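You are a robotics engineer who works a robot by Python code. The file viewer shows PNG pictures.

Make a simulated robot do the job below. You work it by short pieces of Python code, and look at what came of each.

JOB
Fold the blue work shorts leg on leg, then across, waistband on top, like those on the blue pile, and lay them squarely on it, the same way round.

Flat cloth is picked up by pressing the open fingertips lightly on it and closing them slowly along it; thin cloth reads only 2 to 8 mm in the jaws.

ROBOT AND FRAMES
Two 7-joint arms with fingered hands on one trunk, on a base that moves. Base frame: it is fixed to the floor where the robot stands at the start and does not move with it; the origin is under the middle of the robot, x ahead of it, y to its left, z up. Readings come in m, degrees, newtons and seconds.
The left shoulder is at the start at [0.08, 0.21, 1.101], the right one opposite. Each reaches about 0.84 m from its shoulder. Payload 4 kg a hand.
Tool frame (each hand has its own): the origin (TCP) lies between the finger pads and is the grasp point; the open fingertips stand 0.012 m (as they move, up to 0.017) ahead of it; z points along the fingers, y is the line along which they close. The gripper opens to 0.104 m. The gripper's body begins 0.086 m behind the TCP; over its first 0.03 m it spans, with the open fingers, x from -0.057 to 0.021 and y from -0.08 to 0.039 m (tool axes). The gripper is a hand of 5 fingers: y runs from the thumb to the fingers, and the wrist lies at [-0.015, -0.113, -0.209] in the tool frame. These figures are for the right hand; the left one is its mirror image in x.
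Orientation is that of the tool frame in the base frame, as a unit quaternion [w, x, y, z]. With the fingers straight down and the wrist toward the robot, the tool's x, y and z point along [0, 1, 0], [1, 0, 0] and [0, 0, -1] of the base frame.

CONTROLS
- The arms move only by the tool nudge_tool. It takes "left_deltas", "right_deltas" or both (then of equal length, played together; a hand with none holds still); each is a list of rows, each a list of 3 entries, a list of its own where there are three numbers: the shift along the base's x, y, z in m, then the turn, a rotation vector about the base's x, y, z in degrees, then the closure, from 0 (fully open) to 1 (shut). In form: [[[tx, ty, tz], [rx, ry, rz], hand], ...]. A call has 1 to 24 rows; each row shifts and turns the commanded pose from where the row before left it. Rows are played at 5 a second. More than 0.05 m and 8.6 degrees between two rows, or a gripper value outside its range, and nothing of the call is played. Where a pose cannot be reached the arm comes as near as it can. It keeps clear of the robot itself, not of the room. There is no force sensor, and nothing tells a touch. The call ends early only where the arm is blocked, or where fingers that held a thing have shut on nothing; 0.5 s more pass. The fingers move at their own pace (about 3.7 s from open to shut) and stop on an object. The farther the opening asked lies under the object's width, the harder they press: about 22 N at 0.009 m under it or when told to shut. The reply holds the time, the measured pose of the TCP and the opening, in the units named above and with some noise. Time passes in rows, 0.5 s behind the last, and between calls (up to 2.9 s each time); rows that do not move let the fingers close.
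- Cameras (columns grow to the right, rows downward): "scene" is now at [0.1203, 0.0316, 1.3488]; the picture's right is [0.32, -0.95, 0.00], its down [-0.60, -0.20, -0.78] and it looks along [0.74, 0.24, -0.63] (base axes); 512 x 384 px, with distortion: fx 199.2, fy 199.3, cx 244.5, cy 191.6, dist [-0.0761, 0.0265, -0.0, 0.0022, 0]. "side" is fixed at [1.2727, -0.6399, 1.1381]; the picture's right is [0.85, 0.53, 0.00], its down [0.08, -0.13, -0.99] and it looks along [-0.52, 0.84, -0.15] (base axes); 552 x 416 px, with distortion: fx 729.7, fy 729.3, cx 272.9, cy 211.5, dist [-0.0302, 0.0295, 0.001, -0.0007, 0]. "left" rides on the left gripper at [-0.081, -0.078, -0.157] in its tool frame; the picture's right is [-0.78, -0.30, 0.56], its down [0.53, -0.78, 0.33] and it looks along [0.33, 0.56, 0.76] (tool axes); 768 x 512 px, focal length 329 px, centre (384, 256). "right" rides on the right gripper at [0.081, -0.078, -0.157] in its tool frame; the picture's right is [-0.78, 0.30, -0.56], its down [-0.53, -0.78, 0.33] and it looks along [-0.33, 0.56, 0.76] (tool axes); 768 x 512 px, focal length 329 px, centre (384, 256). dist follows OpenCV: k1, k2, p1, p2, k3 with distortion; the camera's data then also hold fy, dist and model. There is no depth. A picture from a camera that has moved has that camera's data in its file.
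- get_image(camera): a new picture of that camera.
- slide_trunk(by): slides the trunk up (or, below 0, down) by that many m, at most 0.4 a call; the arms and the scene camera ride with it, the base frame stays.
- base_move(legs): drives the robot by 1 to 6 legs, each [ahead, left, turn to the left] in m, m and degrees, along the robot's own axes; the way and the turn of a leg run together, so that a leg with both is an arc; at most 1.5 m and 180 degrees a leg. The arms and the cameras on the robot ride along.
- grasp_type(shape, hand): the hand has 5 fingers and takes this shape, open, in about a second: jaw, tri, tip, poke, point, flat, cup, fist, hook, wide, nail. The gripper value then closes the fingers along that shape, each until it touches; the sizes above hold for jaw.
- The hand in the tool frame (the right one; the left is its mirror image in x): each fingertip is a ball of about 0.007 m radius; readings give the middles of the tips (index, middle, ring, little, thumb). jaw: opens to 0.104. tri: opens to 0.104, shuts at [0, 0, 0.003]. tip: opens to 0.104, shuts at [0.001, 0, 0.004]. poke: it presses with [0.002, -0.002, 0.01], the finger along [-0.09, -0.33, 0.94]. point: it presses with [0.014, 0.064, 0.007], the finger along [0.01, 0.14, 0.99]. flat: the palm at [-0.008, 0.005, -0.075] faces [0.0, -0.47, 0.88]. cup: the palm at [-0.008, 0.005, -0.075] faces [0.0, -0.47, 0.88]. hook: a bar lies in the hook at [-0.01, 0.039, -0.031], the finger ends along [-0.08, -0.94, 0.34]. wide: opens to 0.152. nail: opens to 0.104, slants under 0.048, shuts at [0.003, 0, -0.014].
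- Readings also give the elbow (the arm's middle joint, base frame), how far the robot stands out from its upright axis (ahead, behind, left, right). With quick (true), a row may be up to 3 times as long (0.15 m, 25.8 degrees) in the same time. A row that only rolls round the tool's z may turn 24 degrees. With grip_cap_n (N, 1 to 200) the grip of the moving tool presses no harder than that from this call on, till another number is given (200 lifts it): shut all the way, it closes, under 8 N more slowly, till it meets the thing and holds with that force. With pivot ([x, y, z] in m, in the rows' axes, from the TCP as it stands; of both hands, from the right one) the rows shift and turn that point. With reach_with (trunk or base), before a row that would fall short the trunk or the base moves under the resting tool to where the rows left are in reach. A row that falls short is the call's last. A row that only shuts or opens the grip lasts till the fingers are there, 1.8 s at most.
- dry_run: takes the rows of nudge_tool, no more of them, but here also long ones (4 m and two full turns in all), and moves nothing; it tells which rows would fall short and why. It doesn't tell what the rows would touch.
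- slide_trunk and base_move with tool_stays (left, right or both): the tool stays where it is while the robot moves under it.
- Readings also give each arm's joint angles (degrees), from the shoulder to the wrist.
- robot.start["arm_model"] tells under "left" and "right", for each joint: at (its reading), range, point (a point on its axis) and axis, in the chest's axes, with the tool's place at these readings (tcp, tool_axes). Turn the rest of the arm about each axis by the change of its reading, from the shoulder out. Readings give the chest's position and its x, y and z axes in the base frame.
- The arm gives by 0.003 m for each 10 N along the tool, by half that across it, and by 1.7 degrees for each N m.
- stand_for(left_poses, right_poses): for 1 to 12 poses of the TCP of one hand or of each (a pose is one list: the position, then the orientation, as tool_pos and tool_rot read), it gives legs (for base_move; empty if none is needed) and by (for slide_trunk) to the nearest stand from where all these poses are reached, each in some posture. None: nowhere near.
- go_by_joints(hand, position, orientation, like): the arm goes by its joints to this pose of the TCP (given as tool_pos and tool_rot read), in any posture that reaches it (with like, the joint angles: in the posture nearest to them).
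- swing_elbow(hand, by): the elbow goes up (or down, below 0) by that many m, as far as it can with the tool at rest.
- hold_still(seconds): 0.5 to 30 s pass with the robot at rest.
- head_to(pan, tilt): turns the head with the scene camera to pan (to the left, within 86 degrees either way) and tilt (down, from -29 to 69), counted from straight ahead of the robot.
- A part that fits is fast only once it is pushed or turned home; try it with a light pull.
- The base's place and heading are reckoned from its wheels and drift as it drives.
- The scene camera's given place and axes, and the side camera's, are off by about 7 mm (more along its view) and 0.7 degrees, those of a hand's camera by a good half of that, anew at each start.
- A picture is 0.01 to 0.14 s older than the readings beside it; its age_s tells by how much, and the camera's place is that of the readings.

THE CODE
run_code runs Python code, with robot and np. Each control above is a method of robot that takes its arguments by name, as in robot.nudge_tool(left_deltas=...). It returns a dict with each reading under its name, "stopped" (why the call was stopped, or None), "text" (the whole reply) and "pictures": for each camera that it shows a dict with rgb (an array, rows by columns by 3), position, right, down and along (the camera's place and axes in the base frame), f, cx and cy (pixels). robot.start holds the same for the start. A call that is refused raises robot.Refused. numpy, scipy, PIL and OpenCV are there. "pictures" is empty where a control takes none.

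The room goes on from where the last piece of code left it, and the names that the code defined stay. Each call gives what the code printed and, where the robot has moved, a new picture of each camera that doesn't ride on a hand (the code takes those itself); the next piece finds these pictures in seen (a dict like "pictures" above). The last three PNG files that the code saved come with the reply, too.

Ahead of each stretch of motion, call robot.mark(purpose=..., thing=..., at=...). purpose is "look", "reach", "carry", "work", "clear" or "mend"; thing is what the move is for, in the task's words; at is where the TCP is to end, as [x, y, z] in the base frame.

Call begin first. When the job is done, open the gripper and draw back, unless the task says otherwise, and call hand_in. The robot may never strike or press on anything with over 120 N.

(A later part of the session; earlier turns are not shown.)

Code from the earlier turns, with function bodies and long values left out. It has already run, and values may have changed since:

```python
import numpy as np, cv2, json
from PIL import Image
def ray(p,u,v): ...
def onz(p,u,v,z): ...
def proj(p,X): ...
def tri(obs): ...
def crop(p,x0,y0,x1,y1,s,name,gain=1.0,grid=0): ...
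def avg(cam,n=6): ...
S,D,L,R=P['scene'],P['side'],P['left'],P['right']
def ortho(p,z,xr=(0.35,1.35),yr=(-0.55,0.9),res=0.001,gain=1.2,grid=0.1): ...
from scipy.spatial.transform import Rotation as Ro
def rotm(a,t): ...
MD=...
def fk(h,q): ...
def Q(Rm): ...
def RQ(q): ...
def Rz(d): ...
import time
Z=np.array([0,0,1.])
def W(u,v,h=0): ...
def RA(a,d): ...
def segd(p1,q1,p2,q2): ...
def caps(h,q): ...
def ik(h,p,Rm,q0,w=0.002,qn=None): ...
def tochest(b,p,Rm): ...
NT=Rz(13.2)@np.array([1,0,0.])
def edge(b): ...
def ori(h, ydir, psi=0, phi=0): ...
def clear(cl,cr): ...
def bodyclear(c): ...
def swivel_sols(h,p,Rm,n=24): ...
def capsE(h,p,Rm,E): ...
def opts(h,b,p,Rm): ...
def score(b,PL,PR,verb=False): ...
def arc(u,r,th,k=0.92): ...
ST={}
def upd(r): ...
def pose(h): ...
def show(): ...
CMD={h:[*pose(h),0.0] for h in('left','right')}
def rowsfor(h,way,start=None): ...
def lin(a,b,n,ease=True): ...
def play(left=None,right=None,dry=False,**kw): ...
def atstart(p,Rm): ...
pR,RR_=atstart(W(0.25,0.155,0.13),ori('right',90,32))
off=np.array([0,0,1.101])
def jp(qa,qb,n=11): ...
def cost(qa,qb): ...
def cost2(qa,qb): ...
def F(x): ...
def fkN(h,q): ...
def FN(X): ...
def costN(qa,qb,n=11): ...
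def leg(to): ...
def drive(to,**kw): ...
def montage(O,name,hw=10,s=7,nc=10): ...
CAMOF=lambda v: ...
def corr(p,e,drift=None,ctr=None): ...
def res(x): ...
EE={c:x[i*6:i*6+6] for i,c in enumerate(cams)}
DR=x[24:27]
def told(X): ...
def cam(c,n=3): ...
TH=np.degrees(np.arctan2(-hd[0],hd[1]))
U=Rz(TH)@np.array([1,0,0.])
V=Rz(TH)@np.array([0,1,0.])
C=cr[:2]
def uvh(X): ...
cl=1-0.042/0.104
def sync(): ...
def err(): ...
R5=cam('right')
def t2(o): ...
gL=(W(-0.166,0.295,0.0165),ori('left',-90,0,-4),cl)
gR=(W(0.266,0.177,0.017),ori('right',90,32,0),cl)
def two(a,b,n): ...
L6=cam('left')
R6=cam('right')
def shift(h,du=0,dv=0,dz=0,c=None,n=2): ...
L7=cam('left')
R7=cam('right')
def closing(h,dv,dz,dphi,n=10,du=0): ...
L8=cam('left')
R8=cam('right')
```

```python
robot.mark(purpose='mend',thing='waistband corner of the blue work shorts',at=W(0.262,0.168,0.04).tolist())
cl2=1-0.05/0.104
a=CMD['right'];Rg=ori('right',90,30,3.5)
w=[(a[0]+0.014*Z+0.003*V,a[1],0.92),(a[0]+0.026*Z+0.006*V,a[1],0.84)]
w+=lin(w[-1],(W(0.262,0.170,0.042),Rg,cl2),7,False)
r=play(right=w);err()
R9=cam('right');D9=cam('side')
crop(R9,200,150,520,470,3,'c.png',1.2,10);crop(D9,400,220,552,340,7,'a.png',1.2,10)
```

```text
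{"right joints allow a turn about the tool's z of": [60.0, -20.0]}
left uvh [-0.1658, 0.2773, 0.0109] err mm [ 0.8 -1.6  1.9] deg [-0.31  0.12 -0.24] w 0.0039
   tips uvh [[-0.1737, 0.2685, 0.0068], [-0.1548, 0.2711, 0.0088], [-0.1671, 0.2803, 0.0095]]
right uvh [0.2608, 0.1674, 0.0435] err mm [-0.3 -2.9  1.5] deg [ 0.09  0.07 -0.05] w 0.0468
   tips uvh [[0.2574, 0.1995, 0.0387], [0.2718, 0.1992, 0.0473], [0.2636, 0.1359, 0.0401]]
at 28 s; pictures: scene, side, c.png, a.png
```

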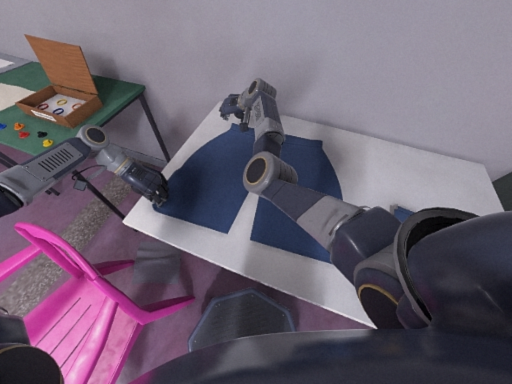

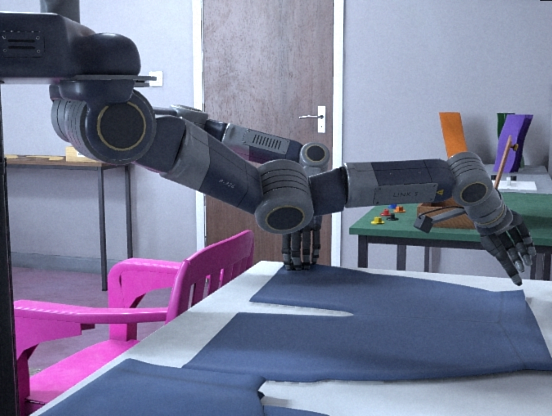

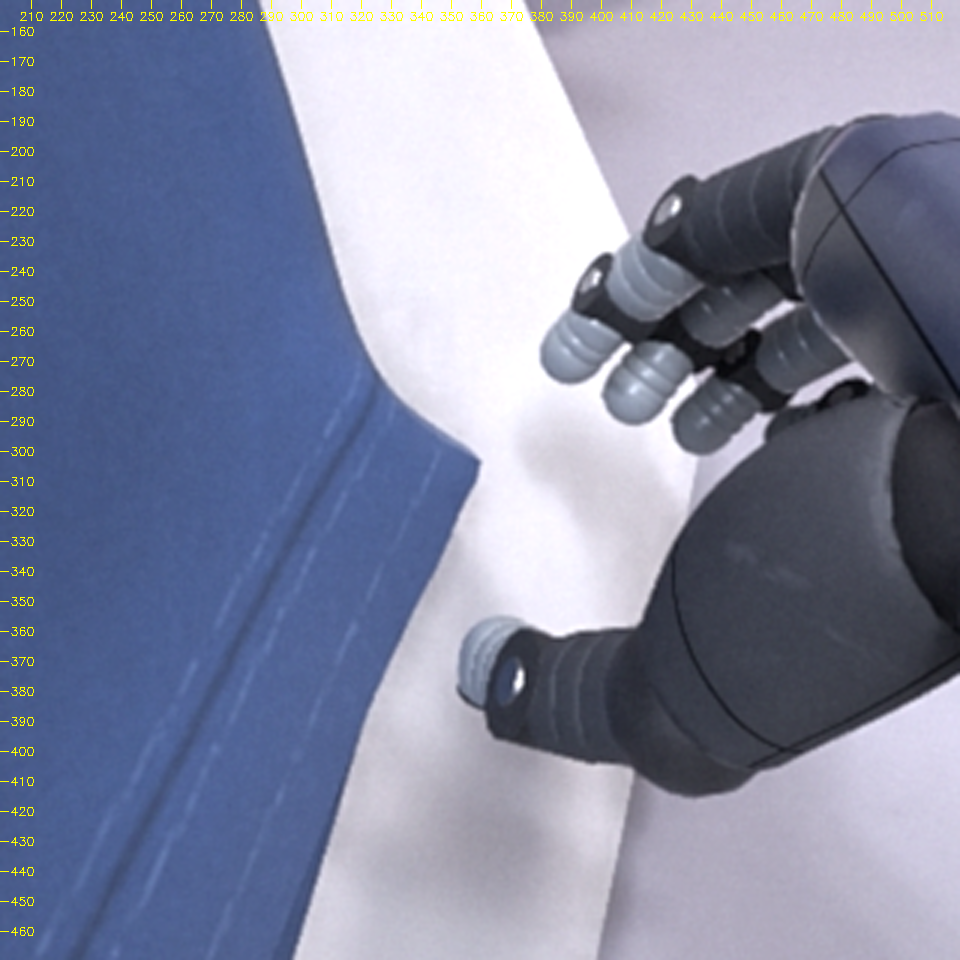

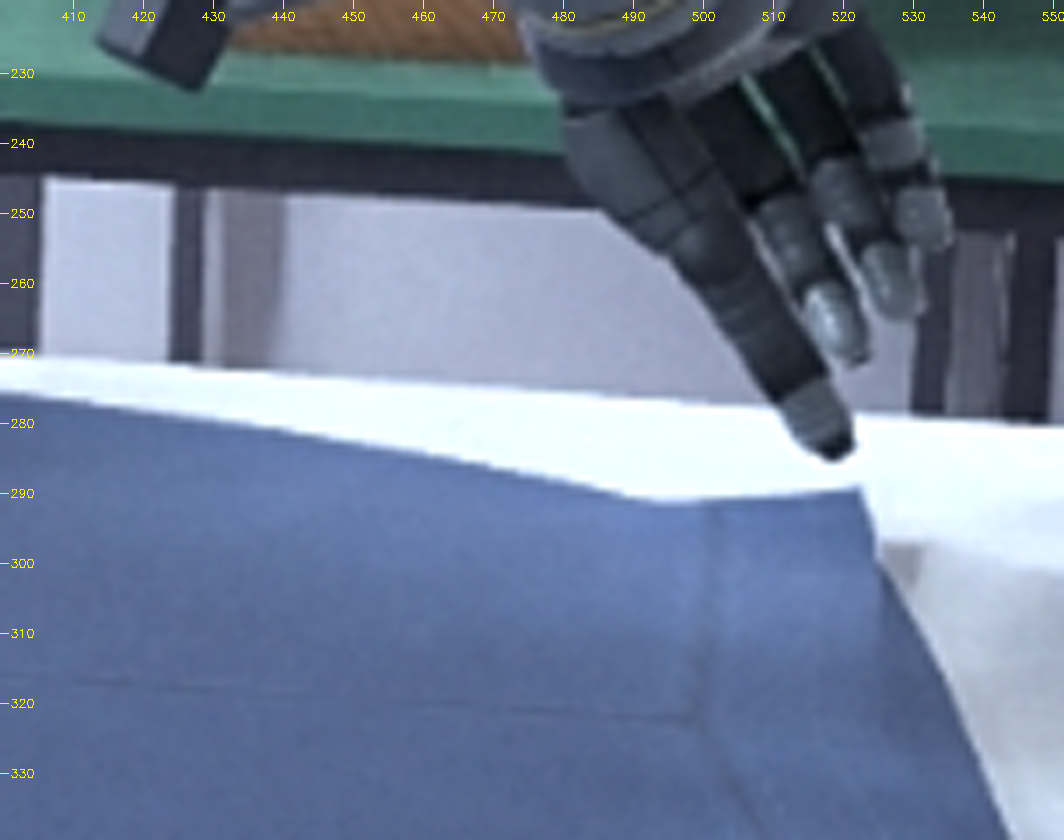

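```python
for z in (0.790,0.797):
    print(z,uvh(onz(R9,326,275,z)),uvh(onz(R9,360,303,z+0.003)),'before',uvh(onz(R5,344,258,z)),uvh(onz(R5,375,298,z+0.003)))
S9=cam('scene',4)
kw=dict(xr=(0.4,1.2),yr=(0.0,0.85),res=0.001)
Image.fromarray(np.hstack([ortho(S9,0.786,**kw),ortho(R9,0.79,**kw)])).save('b.png')
```

```text
0.79 [0.24  0.18  0.008] [0.278 0.184 0.011] before [0.248 0.193 0.008] [0.294 0.193 0.011]
0.797 [0.233 0.174 0.015] [0.268 0.178 0.018] before [0.24  0.187 0.015] [0.283 0.186 0.018]
at 28 s; pictures: b.png
```

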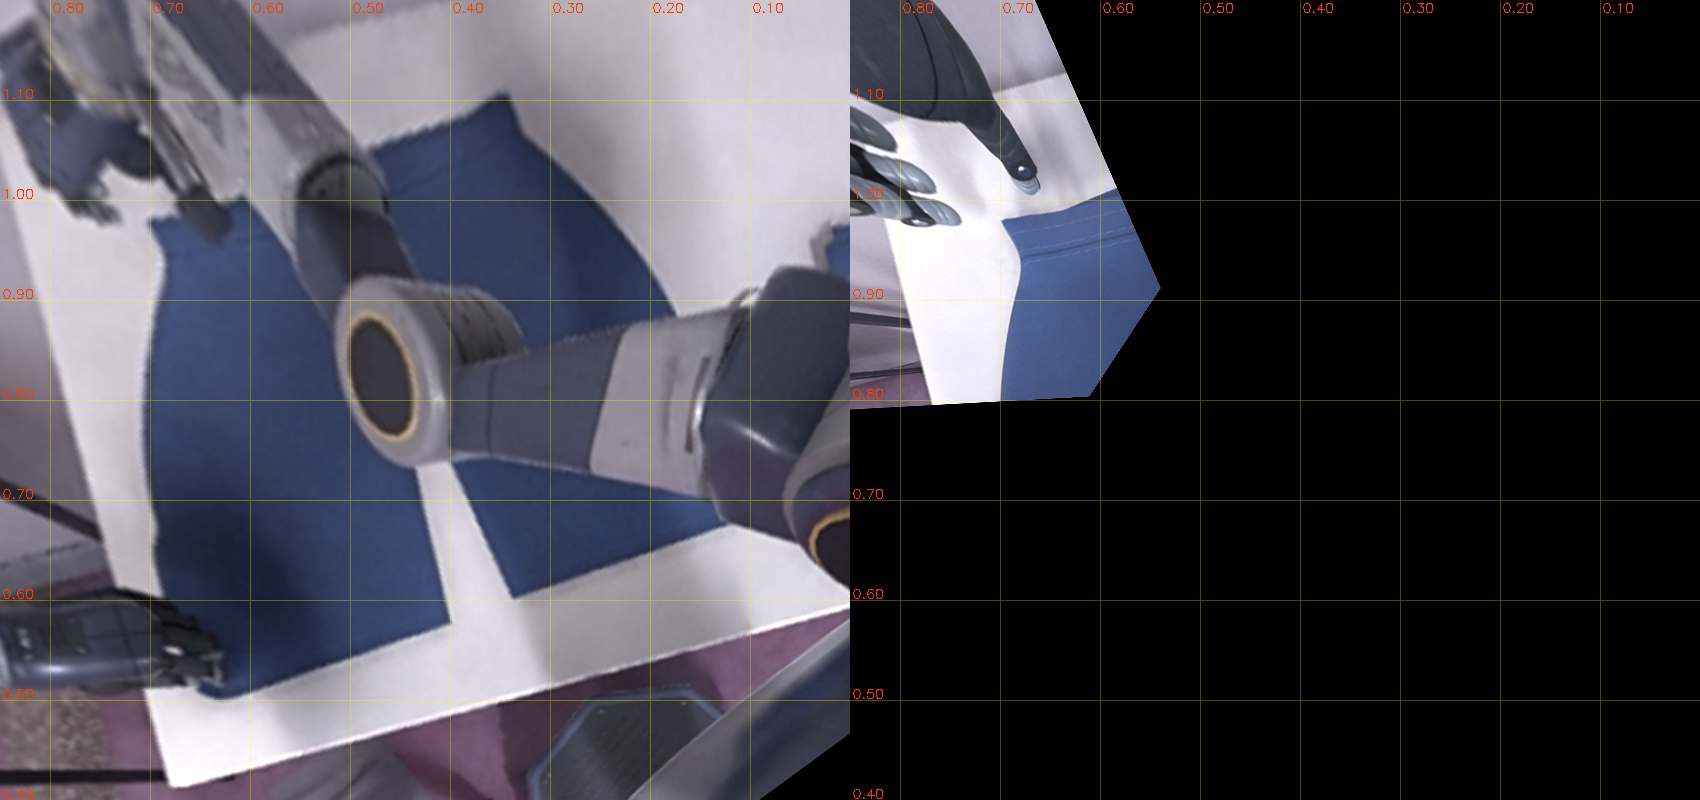

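```python
g=(W(0.248,0.155,0.0065),ori('right',90,30,4.8),cl2)
r=play(right=two(CMD['right'],g,5));err()
R9=cam('right');crop(R9,260,180,520,440,4,'c.png',1.2,10);print(ST['right_fingertips'])
```

```text
{"right joints allow a turn about the tool's z of": [60.0, -30.0]}
left uvh [-0.1665, 0.2772, 0.0109] err mm [ 0.2 -1.9  1.9] deg [-0.29  0.01 -0.24] w 0.0039
   tips uvh [[-0.1744, 0.2684, 0.0068], [-0.1555, 0.271, 0.0089], [-0.1677, 0.2802, 0.0095]]
right uvh [0.2465, 0.1523, 0.0123] err mm [-0.5 -3.1  5.8] deg [ 0.33 -0.21 -0.26] w 0.0488
   tips uvh [[0.2432, 0.1846, 0.0083], [0.2576, 0.1839, 0.017], [0.2495, 0.1207, 0.0079]]
[[0.0064, 0.0318, 0.0042], [-0.0104, 0.032, 0.0039], [-0.0285, 0.0315, 0.0], [-0.0429, 0.0335, -0.0125], [-0.0019, -0.0318, 0.003]]
at 30 s; pictures: scene, side, c.png
```

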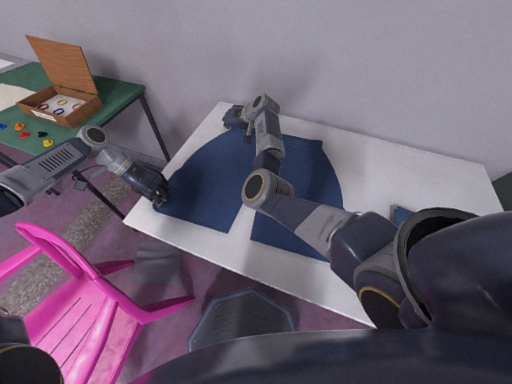

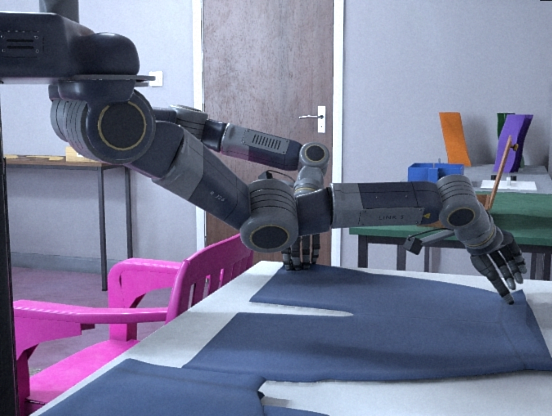

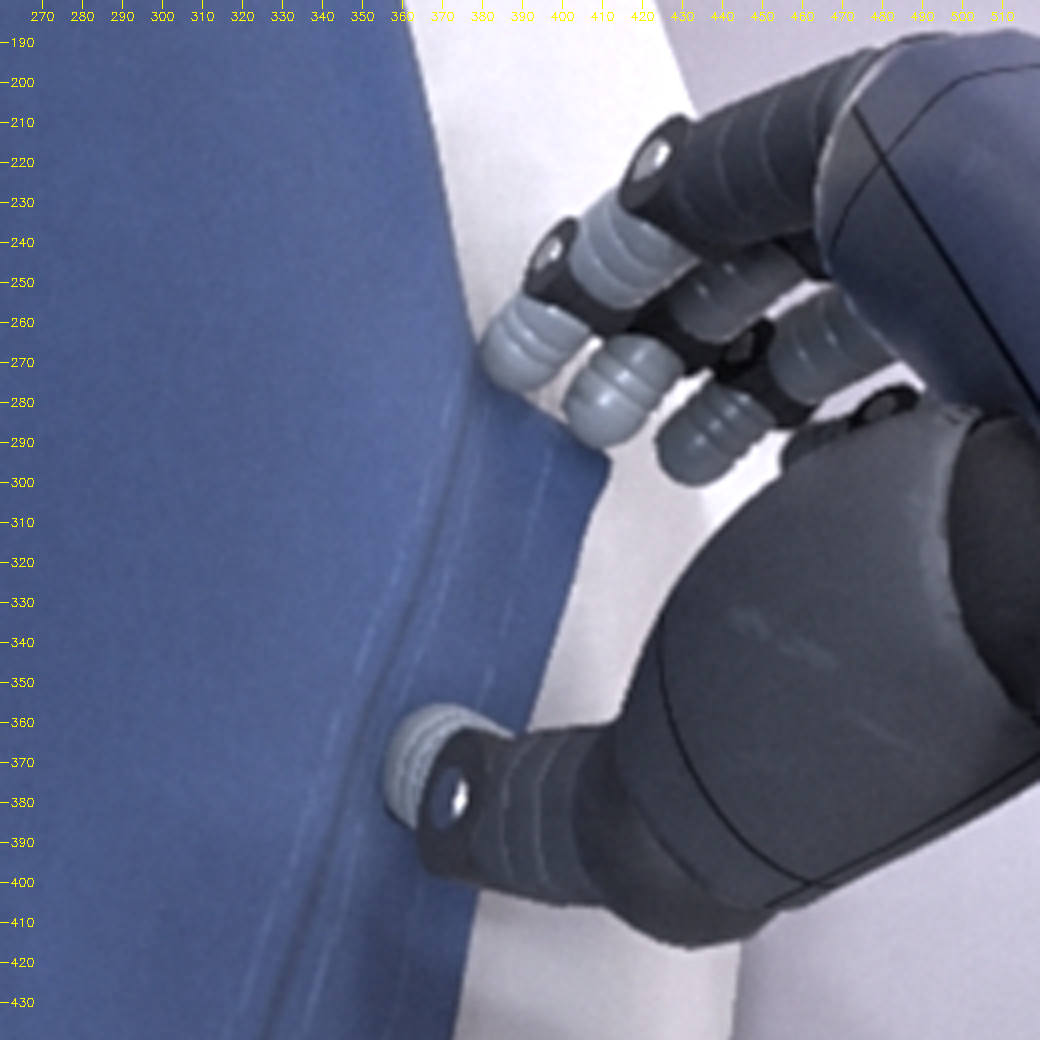

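```python
p,Rm,c=CMD['right'];w=[];n=12
for i in range(1,n+1):
    s=i/n;gh=0.032-0.025*s
    phi=min(10,np.degrees(np.arcsin(0.0025/gh)))
    w.append((p-0.014*s*V+0.0005*Z,ori('right',90,30,max(phi,4.8)),c+(1-c)*s))
w+=[w[-1]]*3
robot.mark(purpose='work',thing='pinch the waistband corner of the blue work shorts',at=w[-1][0].tolist())
r=play(right=w);err()
R9=cam('right');crop(R9,260,180,520,440,4,'c.png',1.2,10);print(ST['right_fingertips'])
D9=cam('side');crop(D9,400,220,552,340,7,'a.png',1.2,10)
```

```text
{"right joints allow a turn about the tool's z of": [130.0, -40.0]}
left uvh [-0.1664, 0.2771, 0.0109] err mm [ 0.3 -1.9  1.9] deg [-0.29  0.01 -0.24] w 0.0038
   tips uvh [[-0.1743, 0.2684, 0.0068], [-0.1554, 0.271, 0.0089], [-0.1676, 0.2802, 0.0095]]
right uvh [0.2462, 0.1395, 0.0117] err mm [-1.2 -2.   4.7] deg [0.32 0.12 0.02] w 0.0065
   tips uvh [[0.2421, 0.1518, 0.0075], [0.2581, 0.1494, 0.015], [0.2463, 0.1356, 0.0114]]
[[0.0067, 0.0114, 0.0035], [-0.0111, 0.0103, 0.0047], [-0.0282, 0.006, 0.0008], [-0.0423, 0.0076, -0.0121], [-0.0003, -0.0039, -0.0003]]
at 33 s; pictures: scene, side, c.png, a.png
```

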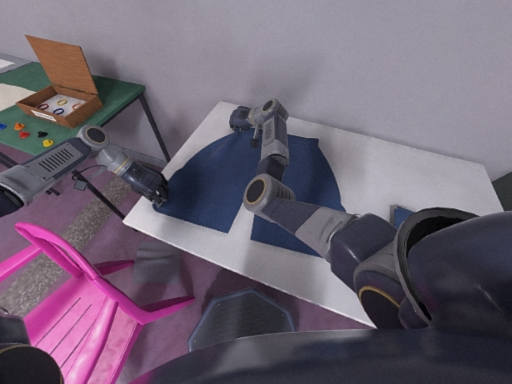

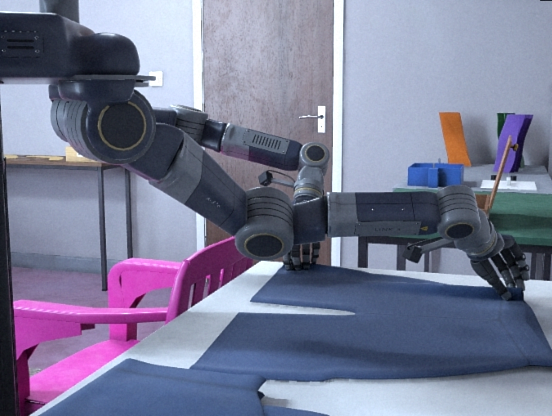

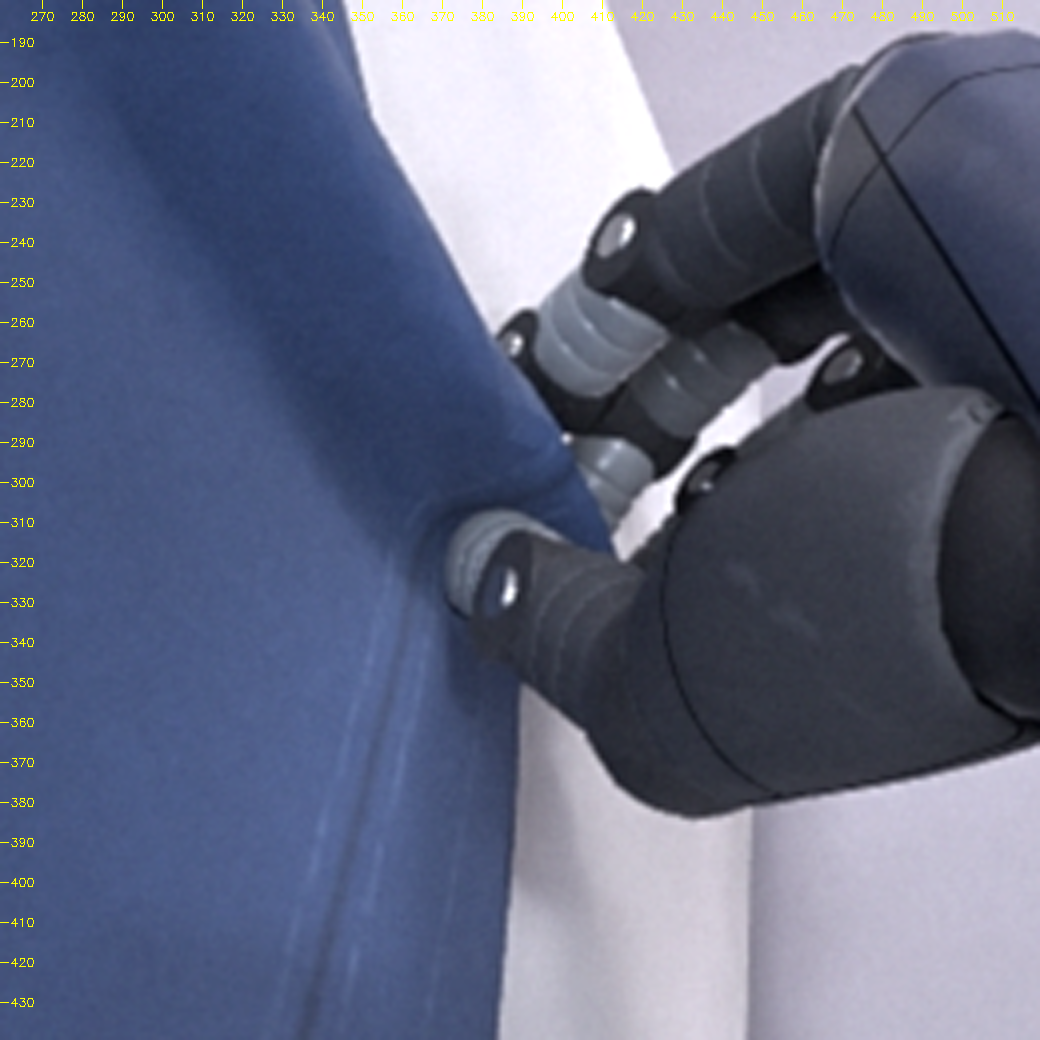

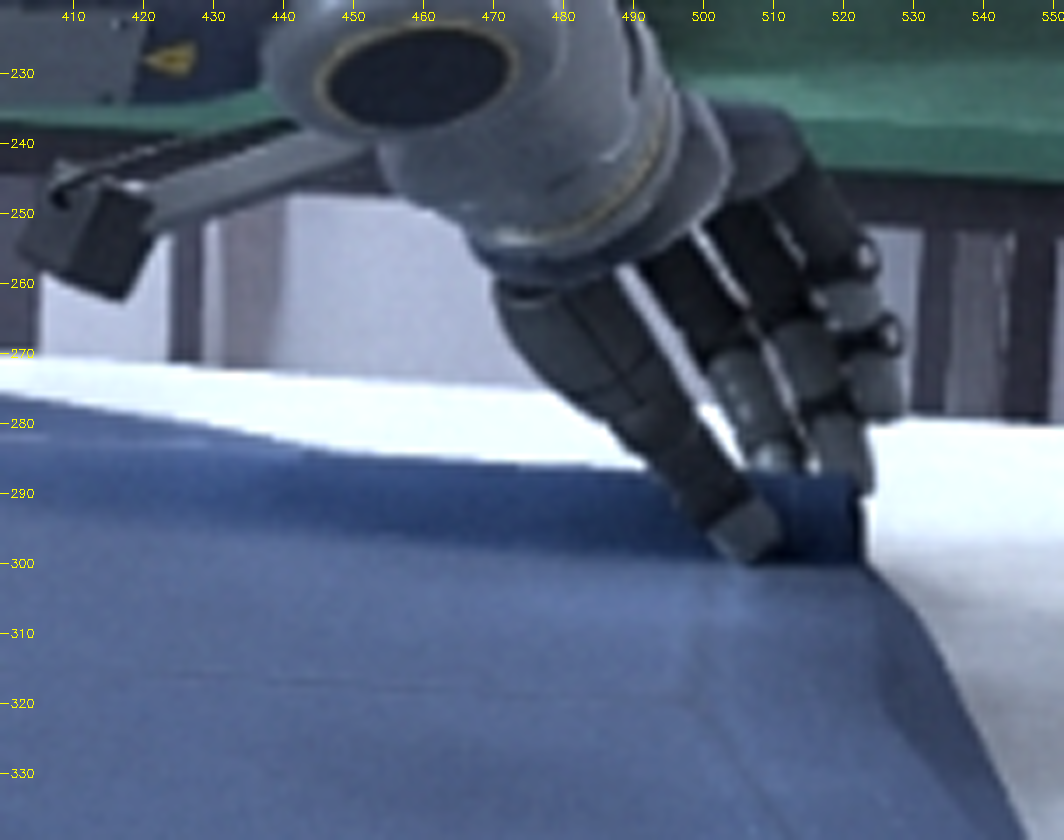

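```python
def orthoUV(p,z,ur=(-0.3,0.42),vr=(-0.45,0.42),res=0.001,gain=1.3,grid=0.05):
    us=np.arange(ur[1],ur[0],-res);vs=np.arange(vr[1],vr[0],-res)
    A,B=np.meshgrid(us,vs,indexing='ij');X=np.array([C[0],C[1],z])+A.ravel()[:,None]*U+B.ravel()[:,None]*V
    uv=proj(p,X).astype(np.float32)
    im=np.clip(cv2.remap(p['rgb'],uv[:,0].reshape(A.shape),uv[:,1].reshape(A.shape),cv2.INTER_CUBIC)*gain,0,255).astype(np.uint8)
    ov=im.copy()
    for x in np.arange(np.ceil(ur[0]/grid)*grid,ur[1],grid):
        r=int(round((ur[1]-x)/res));cv2.line(ov,(0,r),(im.shape[1],r),(255,255,0),1)
        for i_ in(im,ov):cv2.putText(i_,'%.2f'%x,(2,r-2),0,0.4,(255,60,0),1)
    for y in np.arange(np.ceil(vr[0]/grid)*grid,vr[1],grid):
        c=int(round((vr[1]-y)/res));cv2.line(ov,(c,0),(c,im.shape[0]),(255,255,0),1)
        for i_ in(im,ov):cv2.putText(i_,'%.2f'%y,(c+2,12),0,0.4,(255,60,0),1)
    return cv2.addWeighted(im,0.75,ov,0.25,0)
def toldcam(p):
    q=dict(p);Rd=Rz(-np.degrees(DR[2]));q['position']=told(p['position'])
    for k in('right','down','along'):q[k]=Rd@p[k]
    return q
S9=cam('scene',5);L9=cam('left');D9=toldcam(cam('side',5));D0=toldcam(corr(D,EE['D']))
Image.fromarray(np.hstack([orthoUV(S9,0.785),orthoUV(L9,0.785)])).save('a.png')
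Image.fromarray(np.hstack([orthoUV(D0,0.781,gain=1.1),orthoUV(D9,0.781,gain=1.1)])).save('b.png')
```

```text
at 33 s; pictures: a.png, b.png
```

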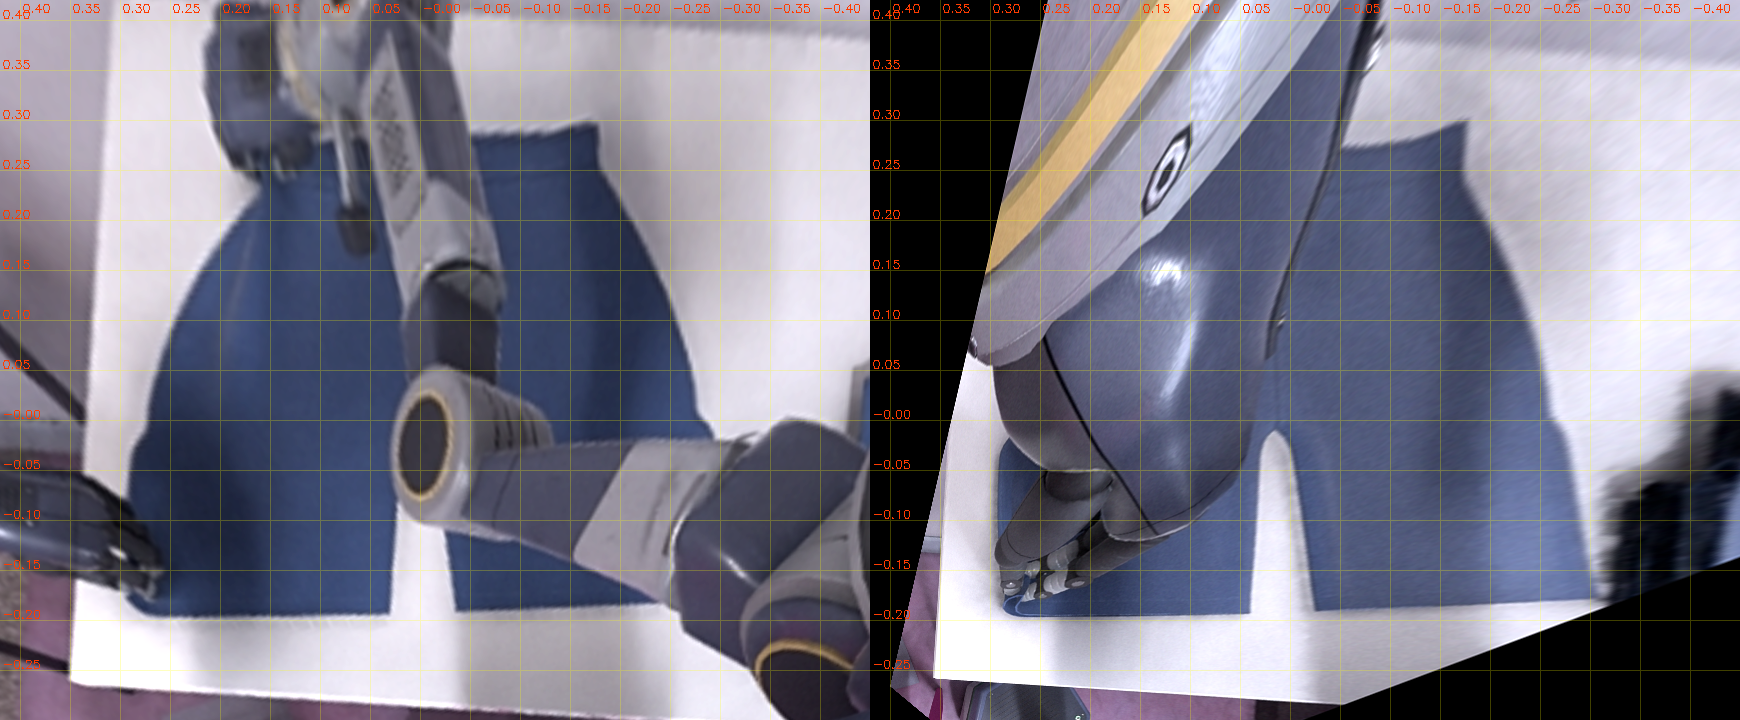

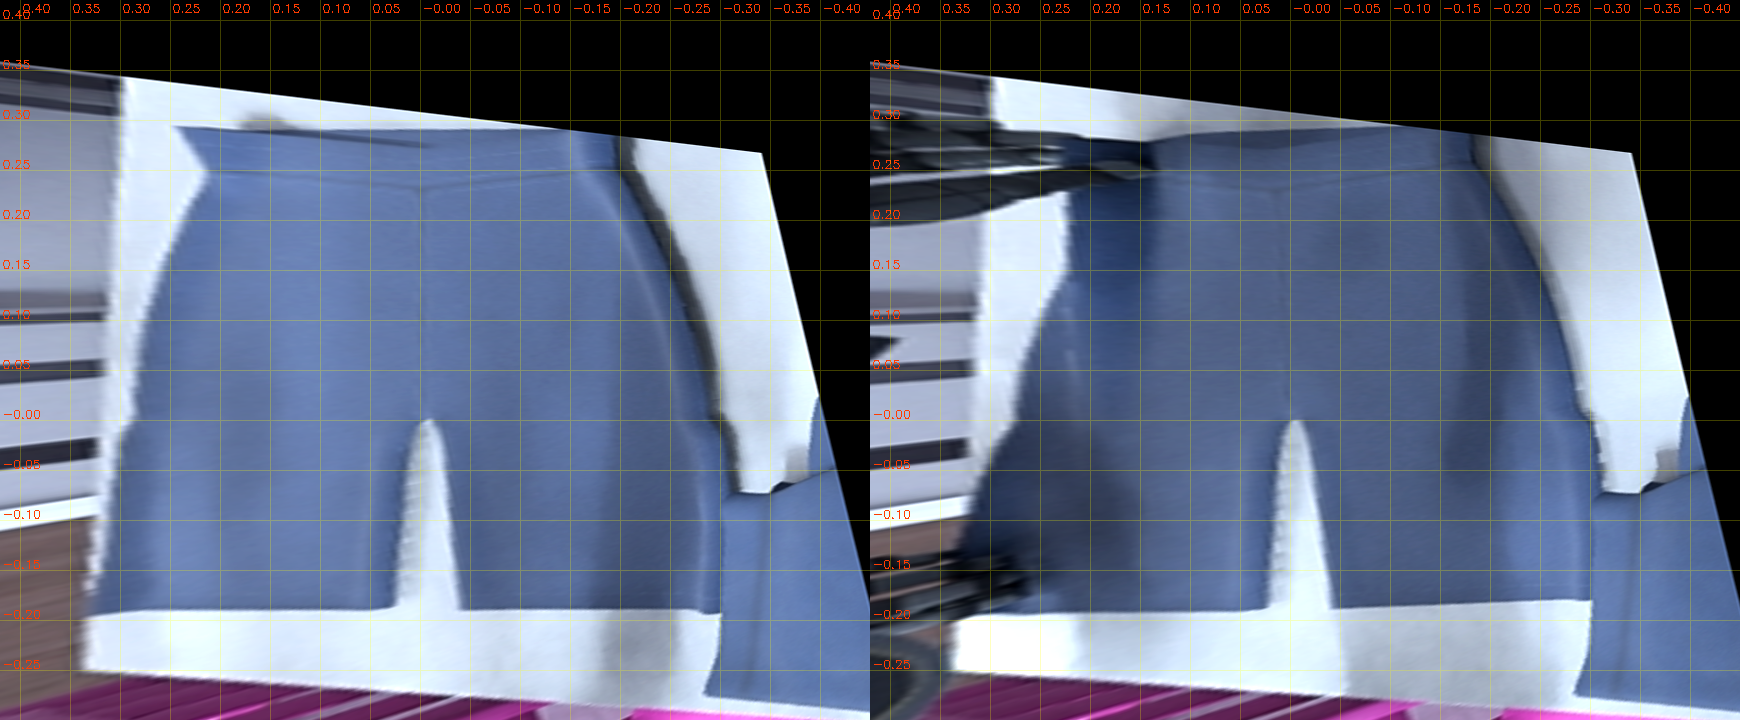

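```python
C=W(0,0.004)[:2];TH+=2.1;U=Rz(TH)@np.array([1,0,0.]);V=Rz(TH)@np.array([0,1,0.])
show();err()
def dls(h,q,p,Rm,it=6):
    q=np.array(q,float);rg=MD[h]['rng']
    for _ in range(it):
        pp,RR,pts,axs=fk(h,q)
        J=np.vstack([np.cross(axs,pp-pts).T,0.3*axs.T]);e=np.r_[p-pp,0.3*Ro.from_matrix(Rm@RR.T).as_rotvec()]
        q=np.clip(q+np.degrees(J.T@np.linalg.solve(J@J.T+1e-5*np.eye(6),e)),rg[:,0],rg[:,1])
    pp,RR,pts,axs=fk(h,q)
    return q,np.linalg.norm(pp-p)+0.1*np.linalg.norm(Ro.from_matrix(Rm@RR.T).as_rotvec()),pts
q=MD['right']['at']
for p,Rm,c in lin([MD['right']['tcp'],MD['right']['R'],0],(pR+np.array([0,0,0.02])-off,RR_,0),14): q,e,_=dls('right',q,p,Rm)
print('pred',q.round(1),'true [-14.1 75.2 39.4 42.9 -12.8 -69.9 -82.4]')
def curb(): x,y,h=ST['robot x, y, heading'];return [ST['chest position'][0],ST['chest position'][1],h,ST['chest position'][2]]
def sim(wl,wr,bs,ql=None,qr=None,every=3,pr=True):
    ql=ST['left_joint angles'] if ql is None else ql;qr=ST['right_joint angles'] if qr is None else qr
    if not isinstance(bs[0],(list,tuple,np.ndarray)): bs=[bs]*len(wl)
    m=[9,999,9,0,9]
    for i,(a,c,b) in enumerate(zip(wl,wr,bs)):
        pl,Rl=tochest(b,a[0],a[1]);pr_,Rr=tochest(b,c[0],c[1])
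        ql,el,Pl=dls('left',ql,pl,Rl,4);qr,er,Pr=dls('right',qr,pr_,Rr,4)
        cl_=clear(capsE('left',pl,Rl,Pl[3]),capsE('right',pr_,Rr,Pr[3]))
        mg=min(min((q-MD[h]['rng'][:,0]).min(),(MD[h]['rng'][:,1]-q).min()) for h,q in(('left',ql),('right',qr)))
        ez=min(Pl[3][2],Pr[3][2])+b[3]
        m=[min(m[0],cl_),min(m[1],mg),min(m[2],ez),max(m[3],el,er),0]
        if pr and(i%every==0 or i==len(wl)-1): print(i,ql.round(),qr.round(),'clear %.3f elbz %.2f %.2f err %.3f %.3f'%(cl_,Pl[3][2]+b[3],Pr[3][2]+b[3],el,er))
    return ql,qr,np.round(m[:4],3)
L0=[*CMD['left']];R0_=[*CMD['right']]
def foldpose(h,th,fl=35,fr=18):
    s=th/180;t=np.radians(th)
    if h=='left': a=L0;u1=-0.161;r1=0.270;f=fl;k=0.93
    else: a=R0_;u1=0.251;r1=0.121;f=fr;k=0.93
    u0,v0,h0=uvh(a[0]);r=v0+(r1-v0)*s
    hh=h0+(0.021-h0)*s+(k*r-0.012)*np.sin(t)
    return (W(u0+(u1-u0)*s,r*np.cos(t)*(1-0.02*np.sin(t)),hh),RA(U,f*s)@a[1],1.0)
ths=np.linspace(0,180,25)[1:]
wl=[foldpose('left',t) for t in ths];wr=[foldpose('right',t) for t in ths]
print(sim(wl,wr,curb()))
play(wl,wr,dry=True)
```

```text
left [0.5255, 0.6414, 0.7929] w 0.0038 q [36.2, 83.2, -102.3, 61.2, 129.6, -83.7, -104.3] elb [0.229, 0.654, 1.07]
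   tips tool [[-0.0079, 0.0086, 0.0045], [0.011, 0.006, 0.0023], [0.0266, 0.003, 0.001], [-0.0013, -0.0031, 0.0013]]  z [0.7888, 0.7909, 0.792, 0.8046, 0.7915]
right [0.9604, 0.6438, 0.7937] w 0.0065 q [-12.9, 59.8, 50.1, 43.8, 4.7, -57.1, -98.4] elb [0.659, 0.326, 0.939]
   tips tool [[0.0067, 0.0114, 0.0035], [-0.0111, 0.0103, 0.0047], [-0.0282, 0.006, 0.0008], [-0.0003, -0.0039, -0.0003]]  z [0.7895, 0.797, 0.808, 0.8262, 0.7934]
base [0.3498, 0.1609, 51.0] chest [0.3491, 0.1641, 1.1014] t 33.1
left uvh [-0.1562, 0.2791, 0.0109] err mm [ 0.3 -1.9  1.9] deg [-0.29  0.01 -0.24] w 0.0038
   tips uvh [[-0.1645, 0.2706, 0.0068], [-0.1455, 0.2725, 0.0089], [-0.1574, 0.2821, 0.0095]]
right uvh [0.251, 0.1264, 0.0117] err mm [-1.2 -2.   4.7] deg [0.32 0.12 0.02] w 0.0065
   tips uvh [[0.2474, 0.1389, 0.0075], [0.2633, 0.1358, 0.015], [0.251, 0.1225, 0.0114]]
pred [-14.4  75.9  40.9  40.9 -14.5 -68.2 -82.6] true [-14.1 75.2 39.4 42.9 -12.8 -69.9 -82.4]
0 [  37.   87. -101.   64.  130.  -84. -101.] [-13.  61.  50.  43.   4. -57. -98.] clear 0.254 elbz 1.09 0.94 err 0.000 0.000
3 [ 37.  99. -96.  75. 134. -85. -88.] [-13.  62.  50.  50.   5. -65. -97.] clear 0.207 elbz 1.15 0.95 err 0.000 0.000
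6 [ 32. 110. -90.  82. 138. -84. -73.] [-12.  62.  51.  57.   7. -73. -97.] clear 0.146 elbz 1.21 0.95 err 0.000 0.000
9 [ 19. 119. -89.  83. 140. -81. -57.] [ -9.  62.  53.  63.  10. -80. -99.] clear 0.088 elbz 1.25 0.95 err 0.000 0.000
12 [ -1. 124. -94.  79. 138. -78. -43.] [  -5.   61.   55.   66.   13.  -86. -102.] clear 0.028 elbz 1.27 0.95 err 0.000 0.000
15 [ -23.  121. -104.   70.  133.  -76.  -34.] [   0.   59.   57.   67.   16.  -91. -106.] clear -0.038 elbz 1.26 0.94 err 0.000 0.000
18 [ -42.  112. -112.   58.  127.  -75.  -29.] [   5.   57.   60.   65.   20.  -93. -111.] clear -0.030 elbz 1.22 0.93 err 0.000 0.000
21 [ -56.  101. -118.   43.  123.  -73.  -29.] [   8.   55.   62.   60.   23.  -92. -116.] clear -0.032 elbz 1.17 0.92 err 0.000 0.000
23 [ -61.   93. -121.   34.  121.  -72.  -31.] [  10.   53.   64.   57.   24.  -91. -120.] clear -0.041 elbz 1.13 0.91 err 0.000 0.000
(array([ -61.457,   92.562, -120.889,   34.43 ,  121.223,  -71.964,  -31.266]), array([  10.095,   53.116,   63.799,   56.538,   24.444,  -90.858, -119.79 ]), array([-0.049,  0.326,  0.915,  0.   ]))
left hand would fall short: row 15, 16, 17, 18, 19, 20, 21, 22, 23, 24 (row 15: the arm would meet the other arm; short by 0.028 m and 1.0 degrees; the last pose is in reach with the trunk moved by -0.15 m; with reach_with the robot looks for a place from which the rows are in reach)
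left fingertips at the last pose, as now bent (base frame): [[0.71, 0.118, 0.795], [0.728, 0.126, 0.798], [0.742, 0.133, 0.8], [0.76, 0.13, 0.81], [0.713, 0.128, 0.804]]
right fingertips at the last pose, as now bent (base frame): [[1.04, 0.422, 0.804], [1.056, 0.422, 0.811], [1.072, 0.418, 0.819], [1.081, 0.413, 0.836], [1.049, 0.407, 0.803]]
at 33 s; pictures: scene, side
```

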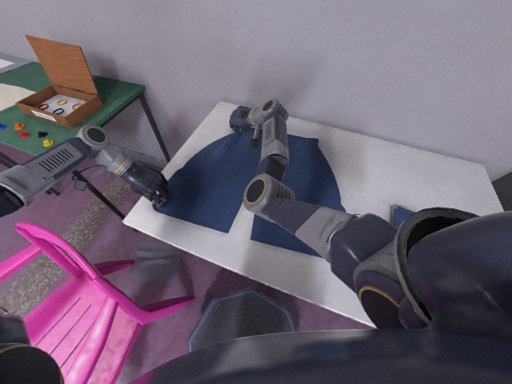

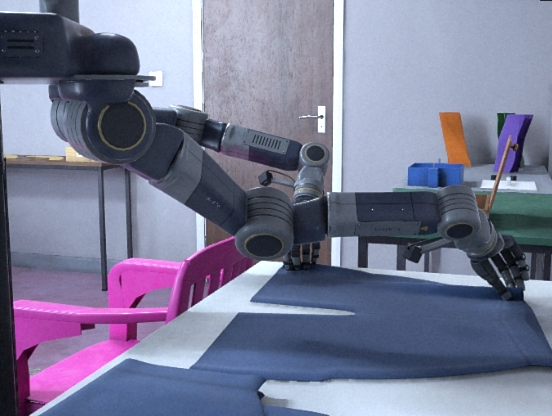

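```python
def total(bB,k,fl=35,fr=18,pr=False):
    wl=[foldpose('left',t,fl,fr) for t in ths];wr=[foldpose('right',t,fl,fr) for t in ths]
    b0=np.array(curb());ql,qr,m1=QK[k]
    bs=[b0+(np.array(bB)-b0)*s for s in np.linspace(0,1,5)[1:]]
    ql,qr,m2=sim([wl[k-1]]*4,[wr[k-1]]*4,bs,ql,qr,1,pr)
    ql,qr,m3=sim(wl[k+1::2],wr[k+1::2],bB,ql,qr,1,pr)
    return np.r_[np.minimum(m2,m3)[:3],max(m2[3],m3[3])]
QK={k:sim(wl[:k],wr[:k],curb(),pr=False) for k in (8,10,12)}
res=[];t0=time.time()
for k in (10,):
  for hd in (51,62,73):
    for by in (0.02,-0.06,-0.14,-0.22):
      for ed in (0.14,0.21):
        for zt in (1.10,1.17):
            bx=(0.574-ed-by*NT[1])/NT[0];m=total([bx,by,hd,zt],k);res.append((m[0] if m[3]<0.002 else -1,k,hd,by,ed,zt,m))
print(time.time()-t0)
for r_ in sorted(res,key=lambda a:-a[0])[:20]:print(r_[1:])
```

```text
1.3317272663116455
(10, 62, 0.02, 0.21, 1.1, array([-0.06 ,  6.809,  0.919,  0.   ]))
(10, 51, -0.06, 0.14, 1.17, array([-0.068,  7.921,  0.967,  0.   ]))
(10, 73, 0.02, 0.14, 1.1, array([-0.076,  5.931,  0.881,  0.   ]))
(10, 73, 0.02, 0.21, 1.1, array([-0.08 ,  7.355,  0.913,  0.   ]))
(10, 62, 0.02, 0.14, 1.1, array([-0.082,  2.557,  0.885,  0.   ]))
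(10, 51, 0.02, 0.21, 1.1, array([-0.083,  4.197,  0.934,  0.   ]))
(10, 73, 0.02, 0.14, 1.17, array([-0.085,  8.262,  0.932,  0.   ]))
(10, 62, 0.02, 0.14, 1.17, array([-0.086,  7.728,  0.938,  0.   ]))
(10, 62, 0.02, 0.21, 1.17, array([-0.086,  8.331,  0.966,  0.   ]))
(10, 51, -0.06, 0.14, 1.1, array([-0.087,  2.359,  0.914,  0.   ]))
(10, 73, 0.02, 0.21, 1.17, array([-0.087,  8.87 ,  0.962,  0.   ]))
(10, 73, -0.06, 0.14, 1.1, array([-0.087,  5.368,  0.888,  0.   ]))
(10, 51, 0.02, 0.14, 1.17, array([-0.091,  6.163,  0.951,  0.   ]))
(10, 73, -0.06, 0.14, 1.17, array([-0.092,  8.983,  0.942,  0.   ]))
(10, 62, -0.06, 0.21, 1.1, array([-0.094,  7.508,  0.933,  0.   ]))
(10, 73, -0.06, 0.21, 1.17, array([-0.094,  8.842,  0.966,  0.   ]))
(10, 62, -0.06, 0.14, 1.1, array([-0.096,  5.409,  0.897,  0.   ]))
(10, 62, -0.06, 0.21, 1.17, array([-0.096,  9.029,  0.971,  0.   ]))
(10, 62, -0.06, 0.14, 1.17, array([-0.102,  8.476,  0.953,  0.   ]))
(10, 51, 0.02, 0.21, 1.17, array([-0.105,  7.794,  0.97 ,  0.   ]))
at 33 s; pictures: none, as the robot has not moved
```

```python
res=[]
for k in (8,10):
  for hd in (10,25,38,51,62):
    for by in (0.26,0.2,0.14,0.08):
      for ed in (0.10,0.15,0.21,0.28):
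        for zt in (1.02,1.10,1.2,1.3):
            bx=(0.574-ed-by*NT[1])/NT[0];m=total([bx,by,hd,zt],k);res.append((m[0] if m[3]<0.002 else -1,k,hd,by,ed,zt,m))
for r_ in sorted(res,key=lambda a:-a[0])[:10]:print(r_[1:])
pc,Rc=tochest(curb(),*pose('right'))
for t,q,mg,E in swivel_sols('right',pc,Rc,24):
    if q[1]>0 and q[5]<0 and -50<t<125:
        for fl,fr in((35,18),(15,10)):
            wl=[foldpose('left',x,fl,fr) for x in ths];wr=[foldpose('right',x,fl,fr) for x in ths]
            print(t,q.round(),'elbz %.3f'%(E[2]+1.101),fl,sim(wl,wr,curb(),qr=q,pr=False)[2])
```

```text
(8, 62, 0.08, 0.21, 1.02, array([-0.049,  0.   ,  0.864,  0.   ]))
(10, 62, 0.08, 0.21, 1.02, array([-0.049,  0.   ,  0.863,  0.   ]))
(8, 51, 0.14, 0.21, 1.1, array([-0.05 ,  1.644,  0.921,  0.   ]))
(10, 51, 0.14, 0.21, 1.1, array([-0.05 ,  1.59 ,  0.921,  0.   ]))
(10, 51, 0.08, 0.28, 1.02, array([-0.062,  2.331,  0.917,  0.   ]))
(8, 62, 0.08, 0.21, 1.1, array([-0.065,  6.096,  0.915,  0.   ]))
(10, 62, 0.08, 0.21, 1.1, array([-0.065,  5.945,  0.915,  0.   ]))
(8, 51, 0.08, 0.21, 1.1, array([-0.067,  2.636,  0.925,  0.   ]))
(8, 62, 0.14, 0.15, 1.1, array([-0.067,  0.189,  0.885,  0.   ]))
(8, 62, 0.14, 0.21, 1.1, array([-0.067,  5.328,  0.914,  0.   ]))
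-45.0 [-13.  61.  52.  42.   3. -56. -99.] elbz 0.943 35 [-0.05   0.326  0.918  0.   ]
-45.0 [-13.  61.  52.  42.   3. -56. -99.] elbz 0.943 15 [-0.079  4.079  0.918  0.   ]
-30.0 [ -9.  57.  35.  42.  14. -55. -92.] elbz 0.923 35 [-0.047  0.326  0.892  0.   ]
-30.0 [ -9.  57.  35.  42.  14. -55. -92.] elbz 0.923 15 [-0.075  4.079  0.892  0.   ]
-15.0 [ -3.  54.  18.  42.  24. -54. -86.] elbz 0.911 35 [-0.05   0.326  0.873  0.   ]
-15.0 [ -3.  54.  18.  42.  24. -54. -86.] elbz 0.911 15 [-0.076  4.079  0.874  0.   ]
0.0 [  4.  54.  -0.  42.  34. -51. -80.] elbz 0.907 35 [-0.063  0.326  0.863  0.   ]
0.0 [  4.  54.  -0.  42.  34. -51. -80.] elbz 0.907 15 [-0.081  4.079  0.865  0.   ]
15.0 [ 10.  54. -18.  42.  45. -48. -75.] elbz 0.911 35 [-0.087  0.326  0.861  0.   ]
15.0 [ 10.  54. -18.  42.  45. -48. -75.] elbz 0.911 15 [-0.095  4.079  0.864  0.   ]
30.0 [ 16.  57. -35.  42.  55. -43. -70.] elbz 0.923 35 [-0.091  0.326  0.866  0.   ]
30.0 [ 16.  57. -35.  42.  55. -43. -70.] elbz 0.923 15 [-0.065  4.079  0.871  0.   ]
45.0 [ 21.  61. -52.  42.  66. -39. -66.] elbz 0.943 35 [-0.073  0.326  0.878  0.   ]
45.0 [ 21.  61. -52.  42.  66. -39. -66.] elbz 0.943 15 [-0.032  4.079  0.887  0.   ]
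60.0 [ 24.  65. -67.  42.  78. -34. -63.] elbz 0.968 35 [-0.06   0.326  0.896  0.   ]
60.0 [ 24.  65. -67.  42.  78. -34. -63.] elbz 0.968 15 [-0.004  4.079  0.911  0.   ]
75.0 [ 26.  70. -82.  42.  91. -28. -62.] elbz 0.998 35 [-0.049  0.326  0.917  0.   ]
75.0 [ 26.  70. -82.  42.  91. -28. -62.] elbz 0.998 15 [0.003 4.079 0.938 0.   ]
90.0 [ 26.  76. -96.  42. 107. -23. -64.] elbz 1.030 35 [-0.043  0.326  0.939  0.   ]
90.0 [ 26.  76. -96.  42. 107. -23. -64.] elbz 1.030 15 [0.008 4.079 0.966 0.   ]
105.0 [  25.   81. -109.   42.  128.  -18.  -71.] elbz 1.061 35 [-0.037  0.326  0.965  0.   ]
105.0 [  25.   81. -109.   42.  128.  -18.  -71.] elbz 1.061 15 [0.01  4.079 0.997 0.   ]
120.0 [  22.   86. -123.   42.  156.  -15.  -86.] elbz 1.091 35 [-0.032  0.326  1.003  0.   ]
120.0 [  22.   86. -123.   42.  156.  -15.  -86.] elbz 1.091 15 [0.011 4.079 1.039 0.   ]
at 33 s; pictures: none, as the robot has not moved
```

```python
SW={t:q for t,q,mg,E in swivel_sols('right',pc,Rc,24) if q[1]>0 and q[5]<0}
for t0_ in (45,75,105):
  for fl,fr in((35,18),(20,18)):
    wl=[foldpose('left',x,fl,fr) for x in ths];wr=[foldpose('right',x,fl,fr) for x in ths]
    QK={k:sim(wl[:k],wr[:k],curb(),qr=SW[t0_],pr=False) for k in (10,)}
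    res=[]
    for hd in (40,51,62,73):
      for by in (0.08,0.02,-0.04,-0.10,-0.16):
        for ed in (0.13,0.2):
          for zt in (1.10,1.18):
            bx=(0.574-ed-by*NT[1])/NT[0];m=total([bx,by,hd,zt],10,fl,fr);res.append((m[0] if m[3]<0.002 else -1,hd,by,ed,zt,m))
    print(t0_,fl)
    for r_ in sorted(res,key=lambda a:-a[0])[:4]:print('  ',r_[1:])
    for r_ in sorted([a for a in res if a[4]==1.10],key=lambda a:-a[0])[:2]:print('  *',r_[1:])
```

```text
45 35
   (62, -0.1, 0.13, 1.1, array([0.116, 5.56 , 0.883, 0.   ]))
   (62, -0.1, 0.13, 1.18, array([0.101, 8.997, 0.946, 0.   ]))
   (51, -0.04, 0.13, 1.1, array([0.096, 0.826, 0.884, 0.   ]))
   (73, -0.1, 0.13, 1.1, array([0.088, 0.   , 0.862, 0.   ]))
  * (62, -0.1, 0.13, 1.1, array([0.116, 5.56 , 0.883, 0.   ]))
  * (51, -0.04, 0.13, 1.1, array([0.096, 0.826, 0.884, 0.   ]))
45 20
   (62, -0.1, 0.13, 1.1, array([0.133, 1.748, 0.883, 0.   ]))
   (62, -0.1, 0.13, 1.18, array([ 0.121, 11.063,  0.946,  0.   ]))
   (51, -0.04, 0.13, 1.1, array([0.118, 6.246, 0.884, 0.   ]))
   (73, -0.1, 0.13, 1.18, array([0.11 , 5.04 , 0.929, 0.   ]))
  * (62, -0.1, 0.13, 1.1, array([0.133, 1.748, 0.883, 0.   ]))
  * (51, -0.04, 0.13, 1.1, array([0.118, 6.246, 0.884, 0.   ]))
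75 35
   (62, -0.1, 0.13, 1.1, array([0.134, 5.56 , 0.946, 0.   ]))
   (62, -0.1, 0.13, 1.18, array([0.122, 8.997, 0.969, 0.   ]))
   (51, -0.04, 0.13, 1.1, array([0.114, 0.826, 0.933, 0.   ]))
   (73, -0.1, 0.13, 1.18, array([0.106, 9.49 , 0.966, 0.   ]))
  * (62, -0.1, 0.13, 1.1, array([0.134, 5.56 , 0.946, 0.   ]))
  * (51, -0.04, 0.13, 1.1, array([0.114, 0.826, 0.933, 0.   ]))
75 20
   (62, -0.1, 0.13, 1.1, array([0.17 , 1.748, 0.946, 0.   ]))
   (51, -0.04, 0.13, 1.1, array([0.153, 6.246, 0.933, 0.   ]))
   (73, -0.1, 0.13, 1.18, array([0.149, 5.04 , 0.966, 0.   ]))
   (62, -0.1, 0.13, 1.18, array([ 0.145, 11.063,  0.969,  0.   ]))
  * (62, -0.1, 0.13, 1.1, array([0.17 , 1.748, 0.946, 0.   ]))
  * (51, -0.04, 0.13, 1.1, array([0.153, 6.246, 0.933, 0.   ]))
105 35
   (62, -0.1, 0.13, 1.1, array([0.135, 5.56 , 0.979, 0.   ]))
   (62, -0.1, 0.13, 1.18, array([0.127, 8.997, 0.981, 0.   ]))
   (51, -0.04, 0.13, 1.1, array([0.117, 0.826, 0.971, 0.   ]))
   (51, -0.04, 0.13, 1.18, array([0.109, 7.923, 0.986, 0.   ]))
  * (62, -0.1, 0.13, 1.1, array([0.135, 5.56 , 0.979, 0.   ]))
  * (51, -0.04, 0.13, 1.1, array([0.117, 0.826, 0.971, 0.   ]))
105 20
   (62, -0.1, 0.13, 1.1, array([0.179, 1.748, 0.979, 0.   ]))
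   (51, -0.04, 0.13, 1.1, array([0.166, 6.246, 0.971, 0.   ]))
   (62, -0.1, 0.13, 1.18, array([ 0.153, 11.063,  0.981,  0.   ]))
   (73, -0.1, 0.13, 1.18, array([0.152, 5.04 , 0.97 , 0.   ]))
  * (62, -0.1, 0.13, 1.1, array([0.179, 1.748, 0.979, 0.   ]))
  * (51, -0.04, 0.13, 1.1, array([0.166, 6.246, 0.971, 0.   ]))
at 33 s; pictures: none, as the robot has not moved
```

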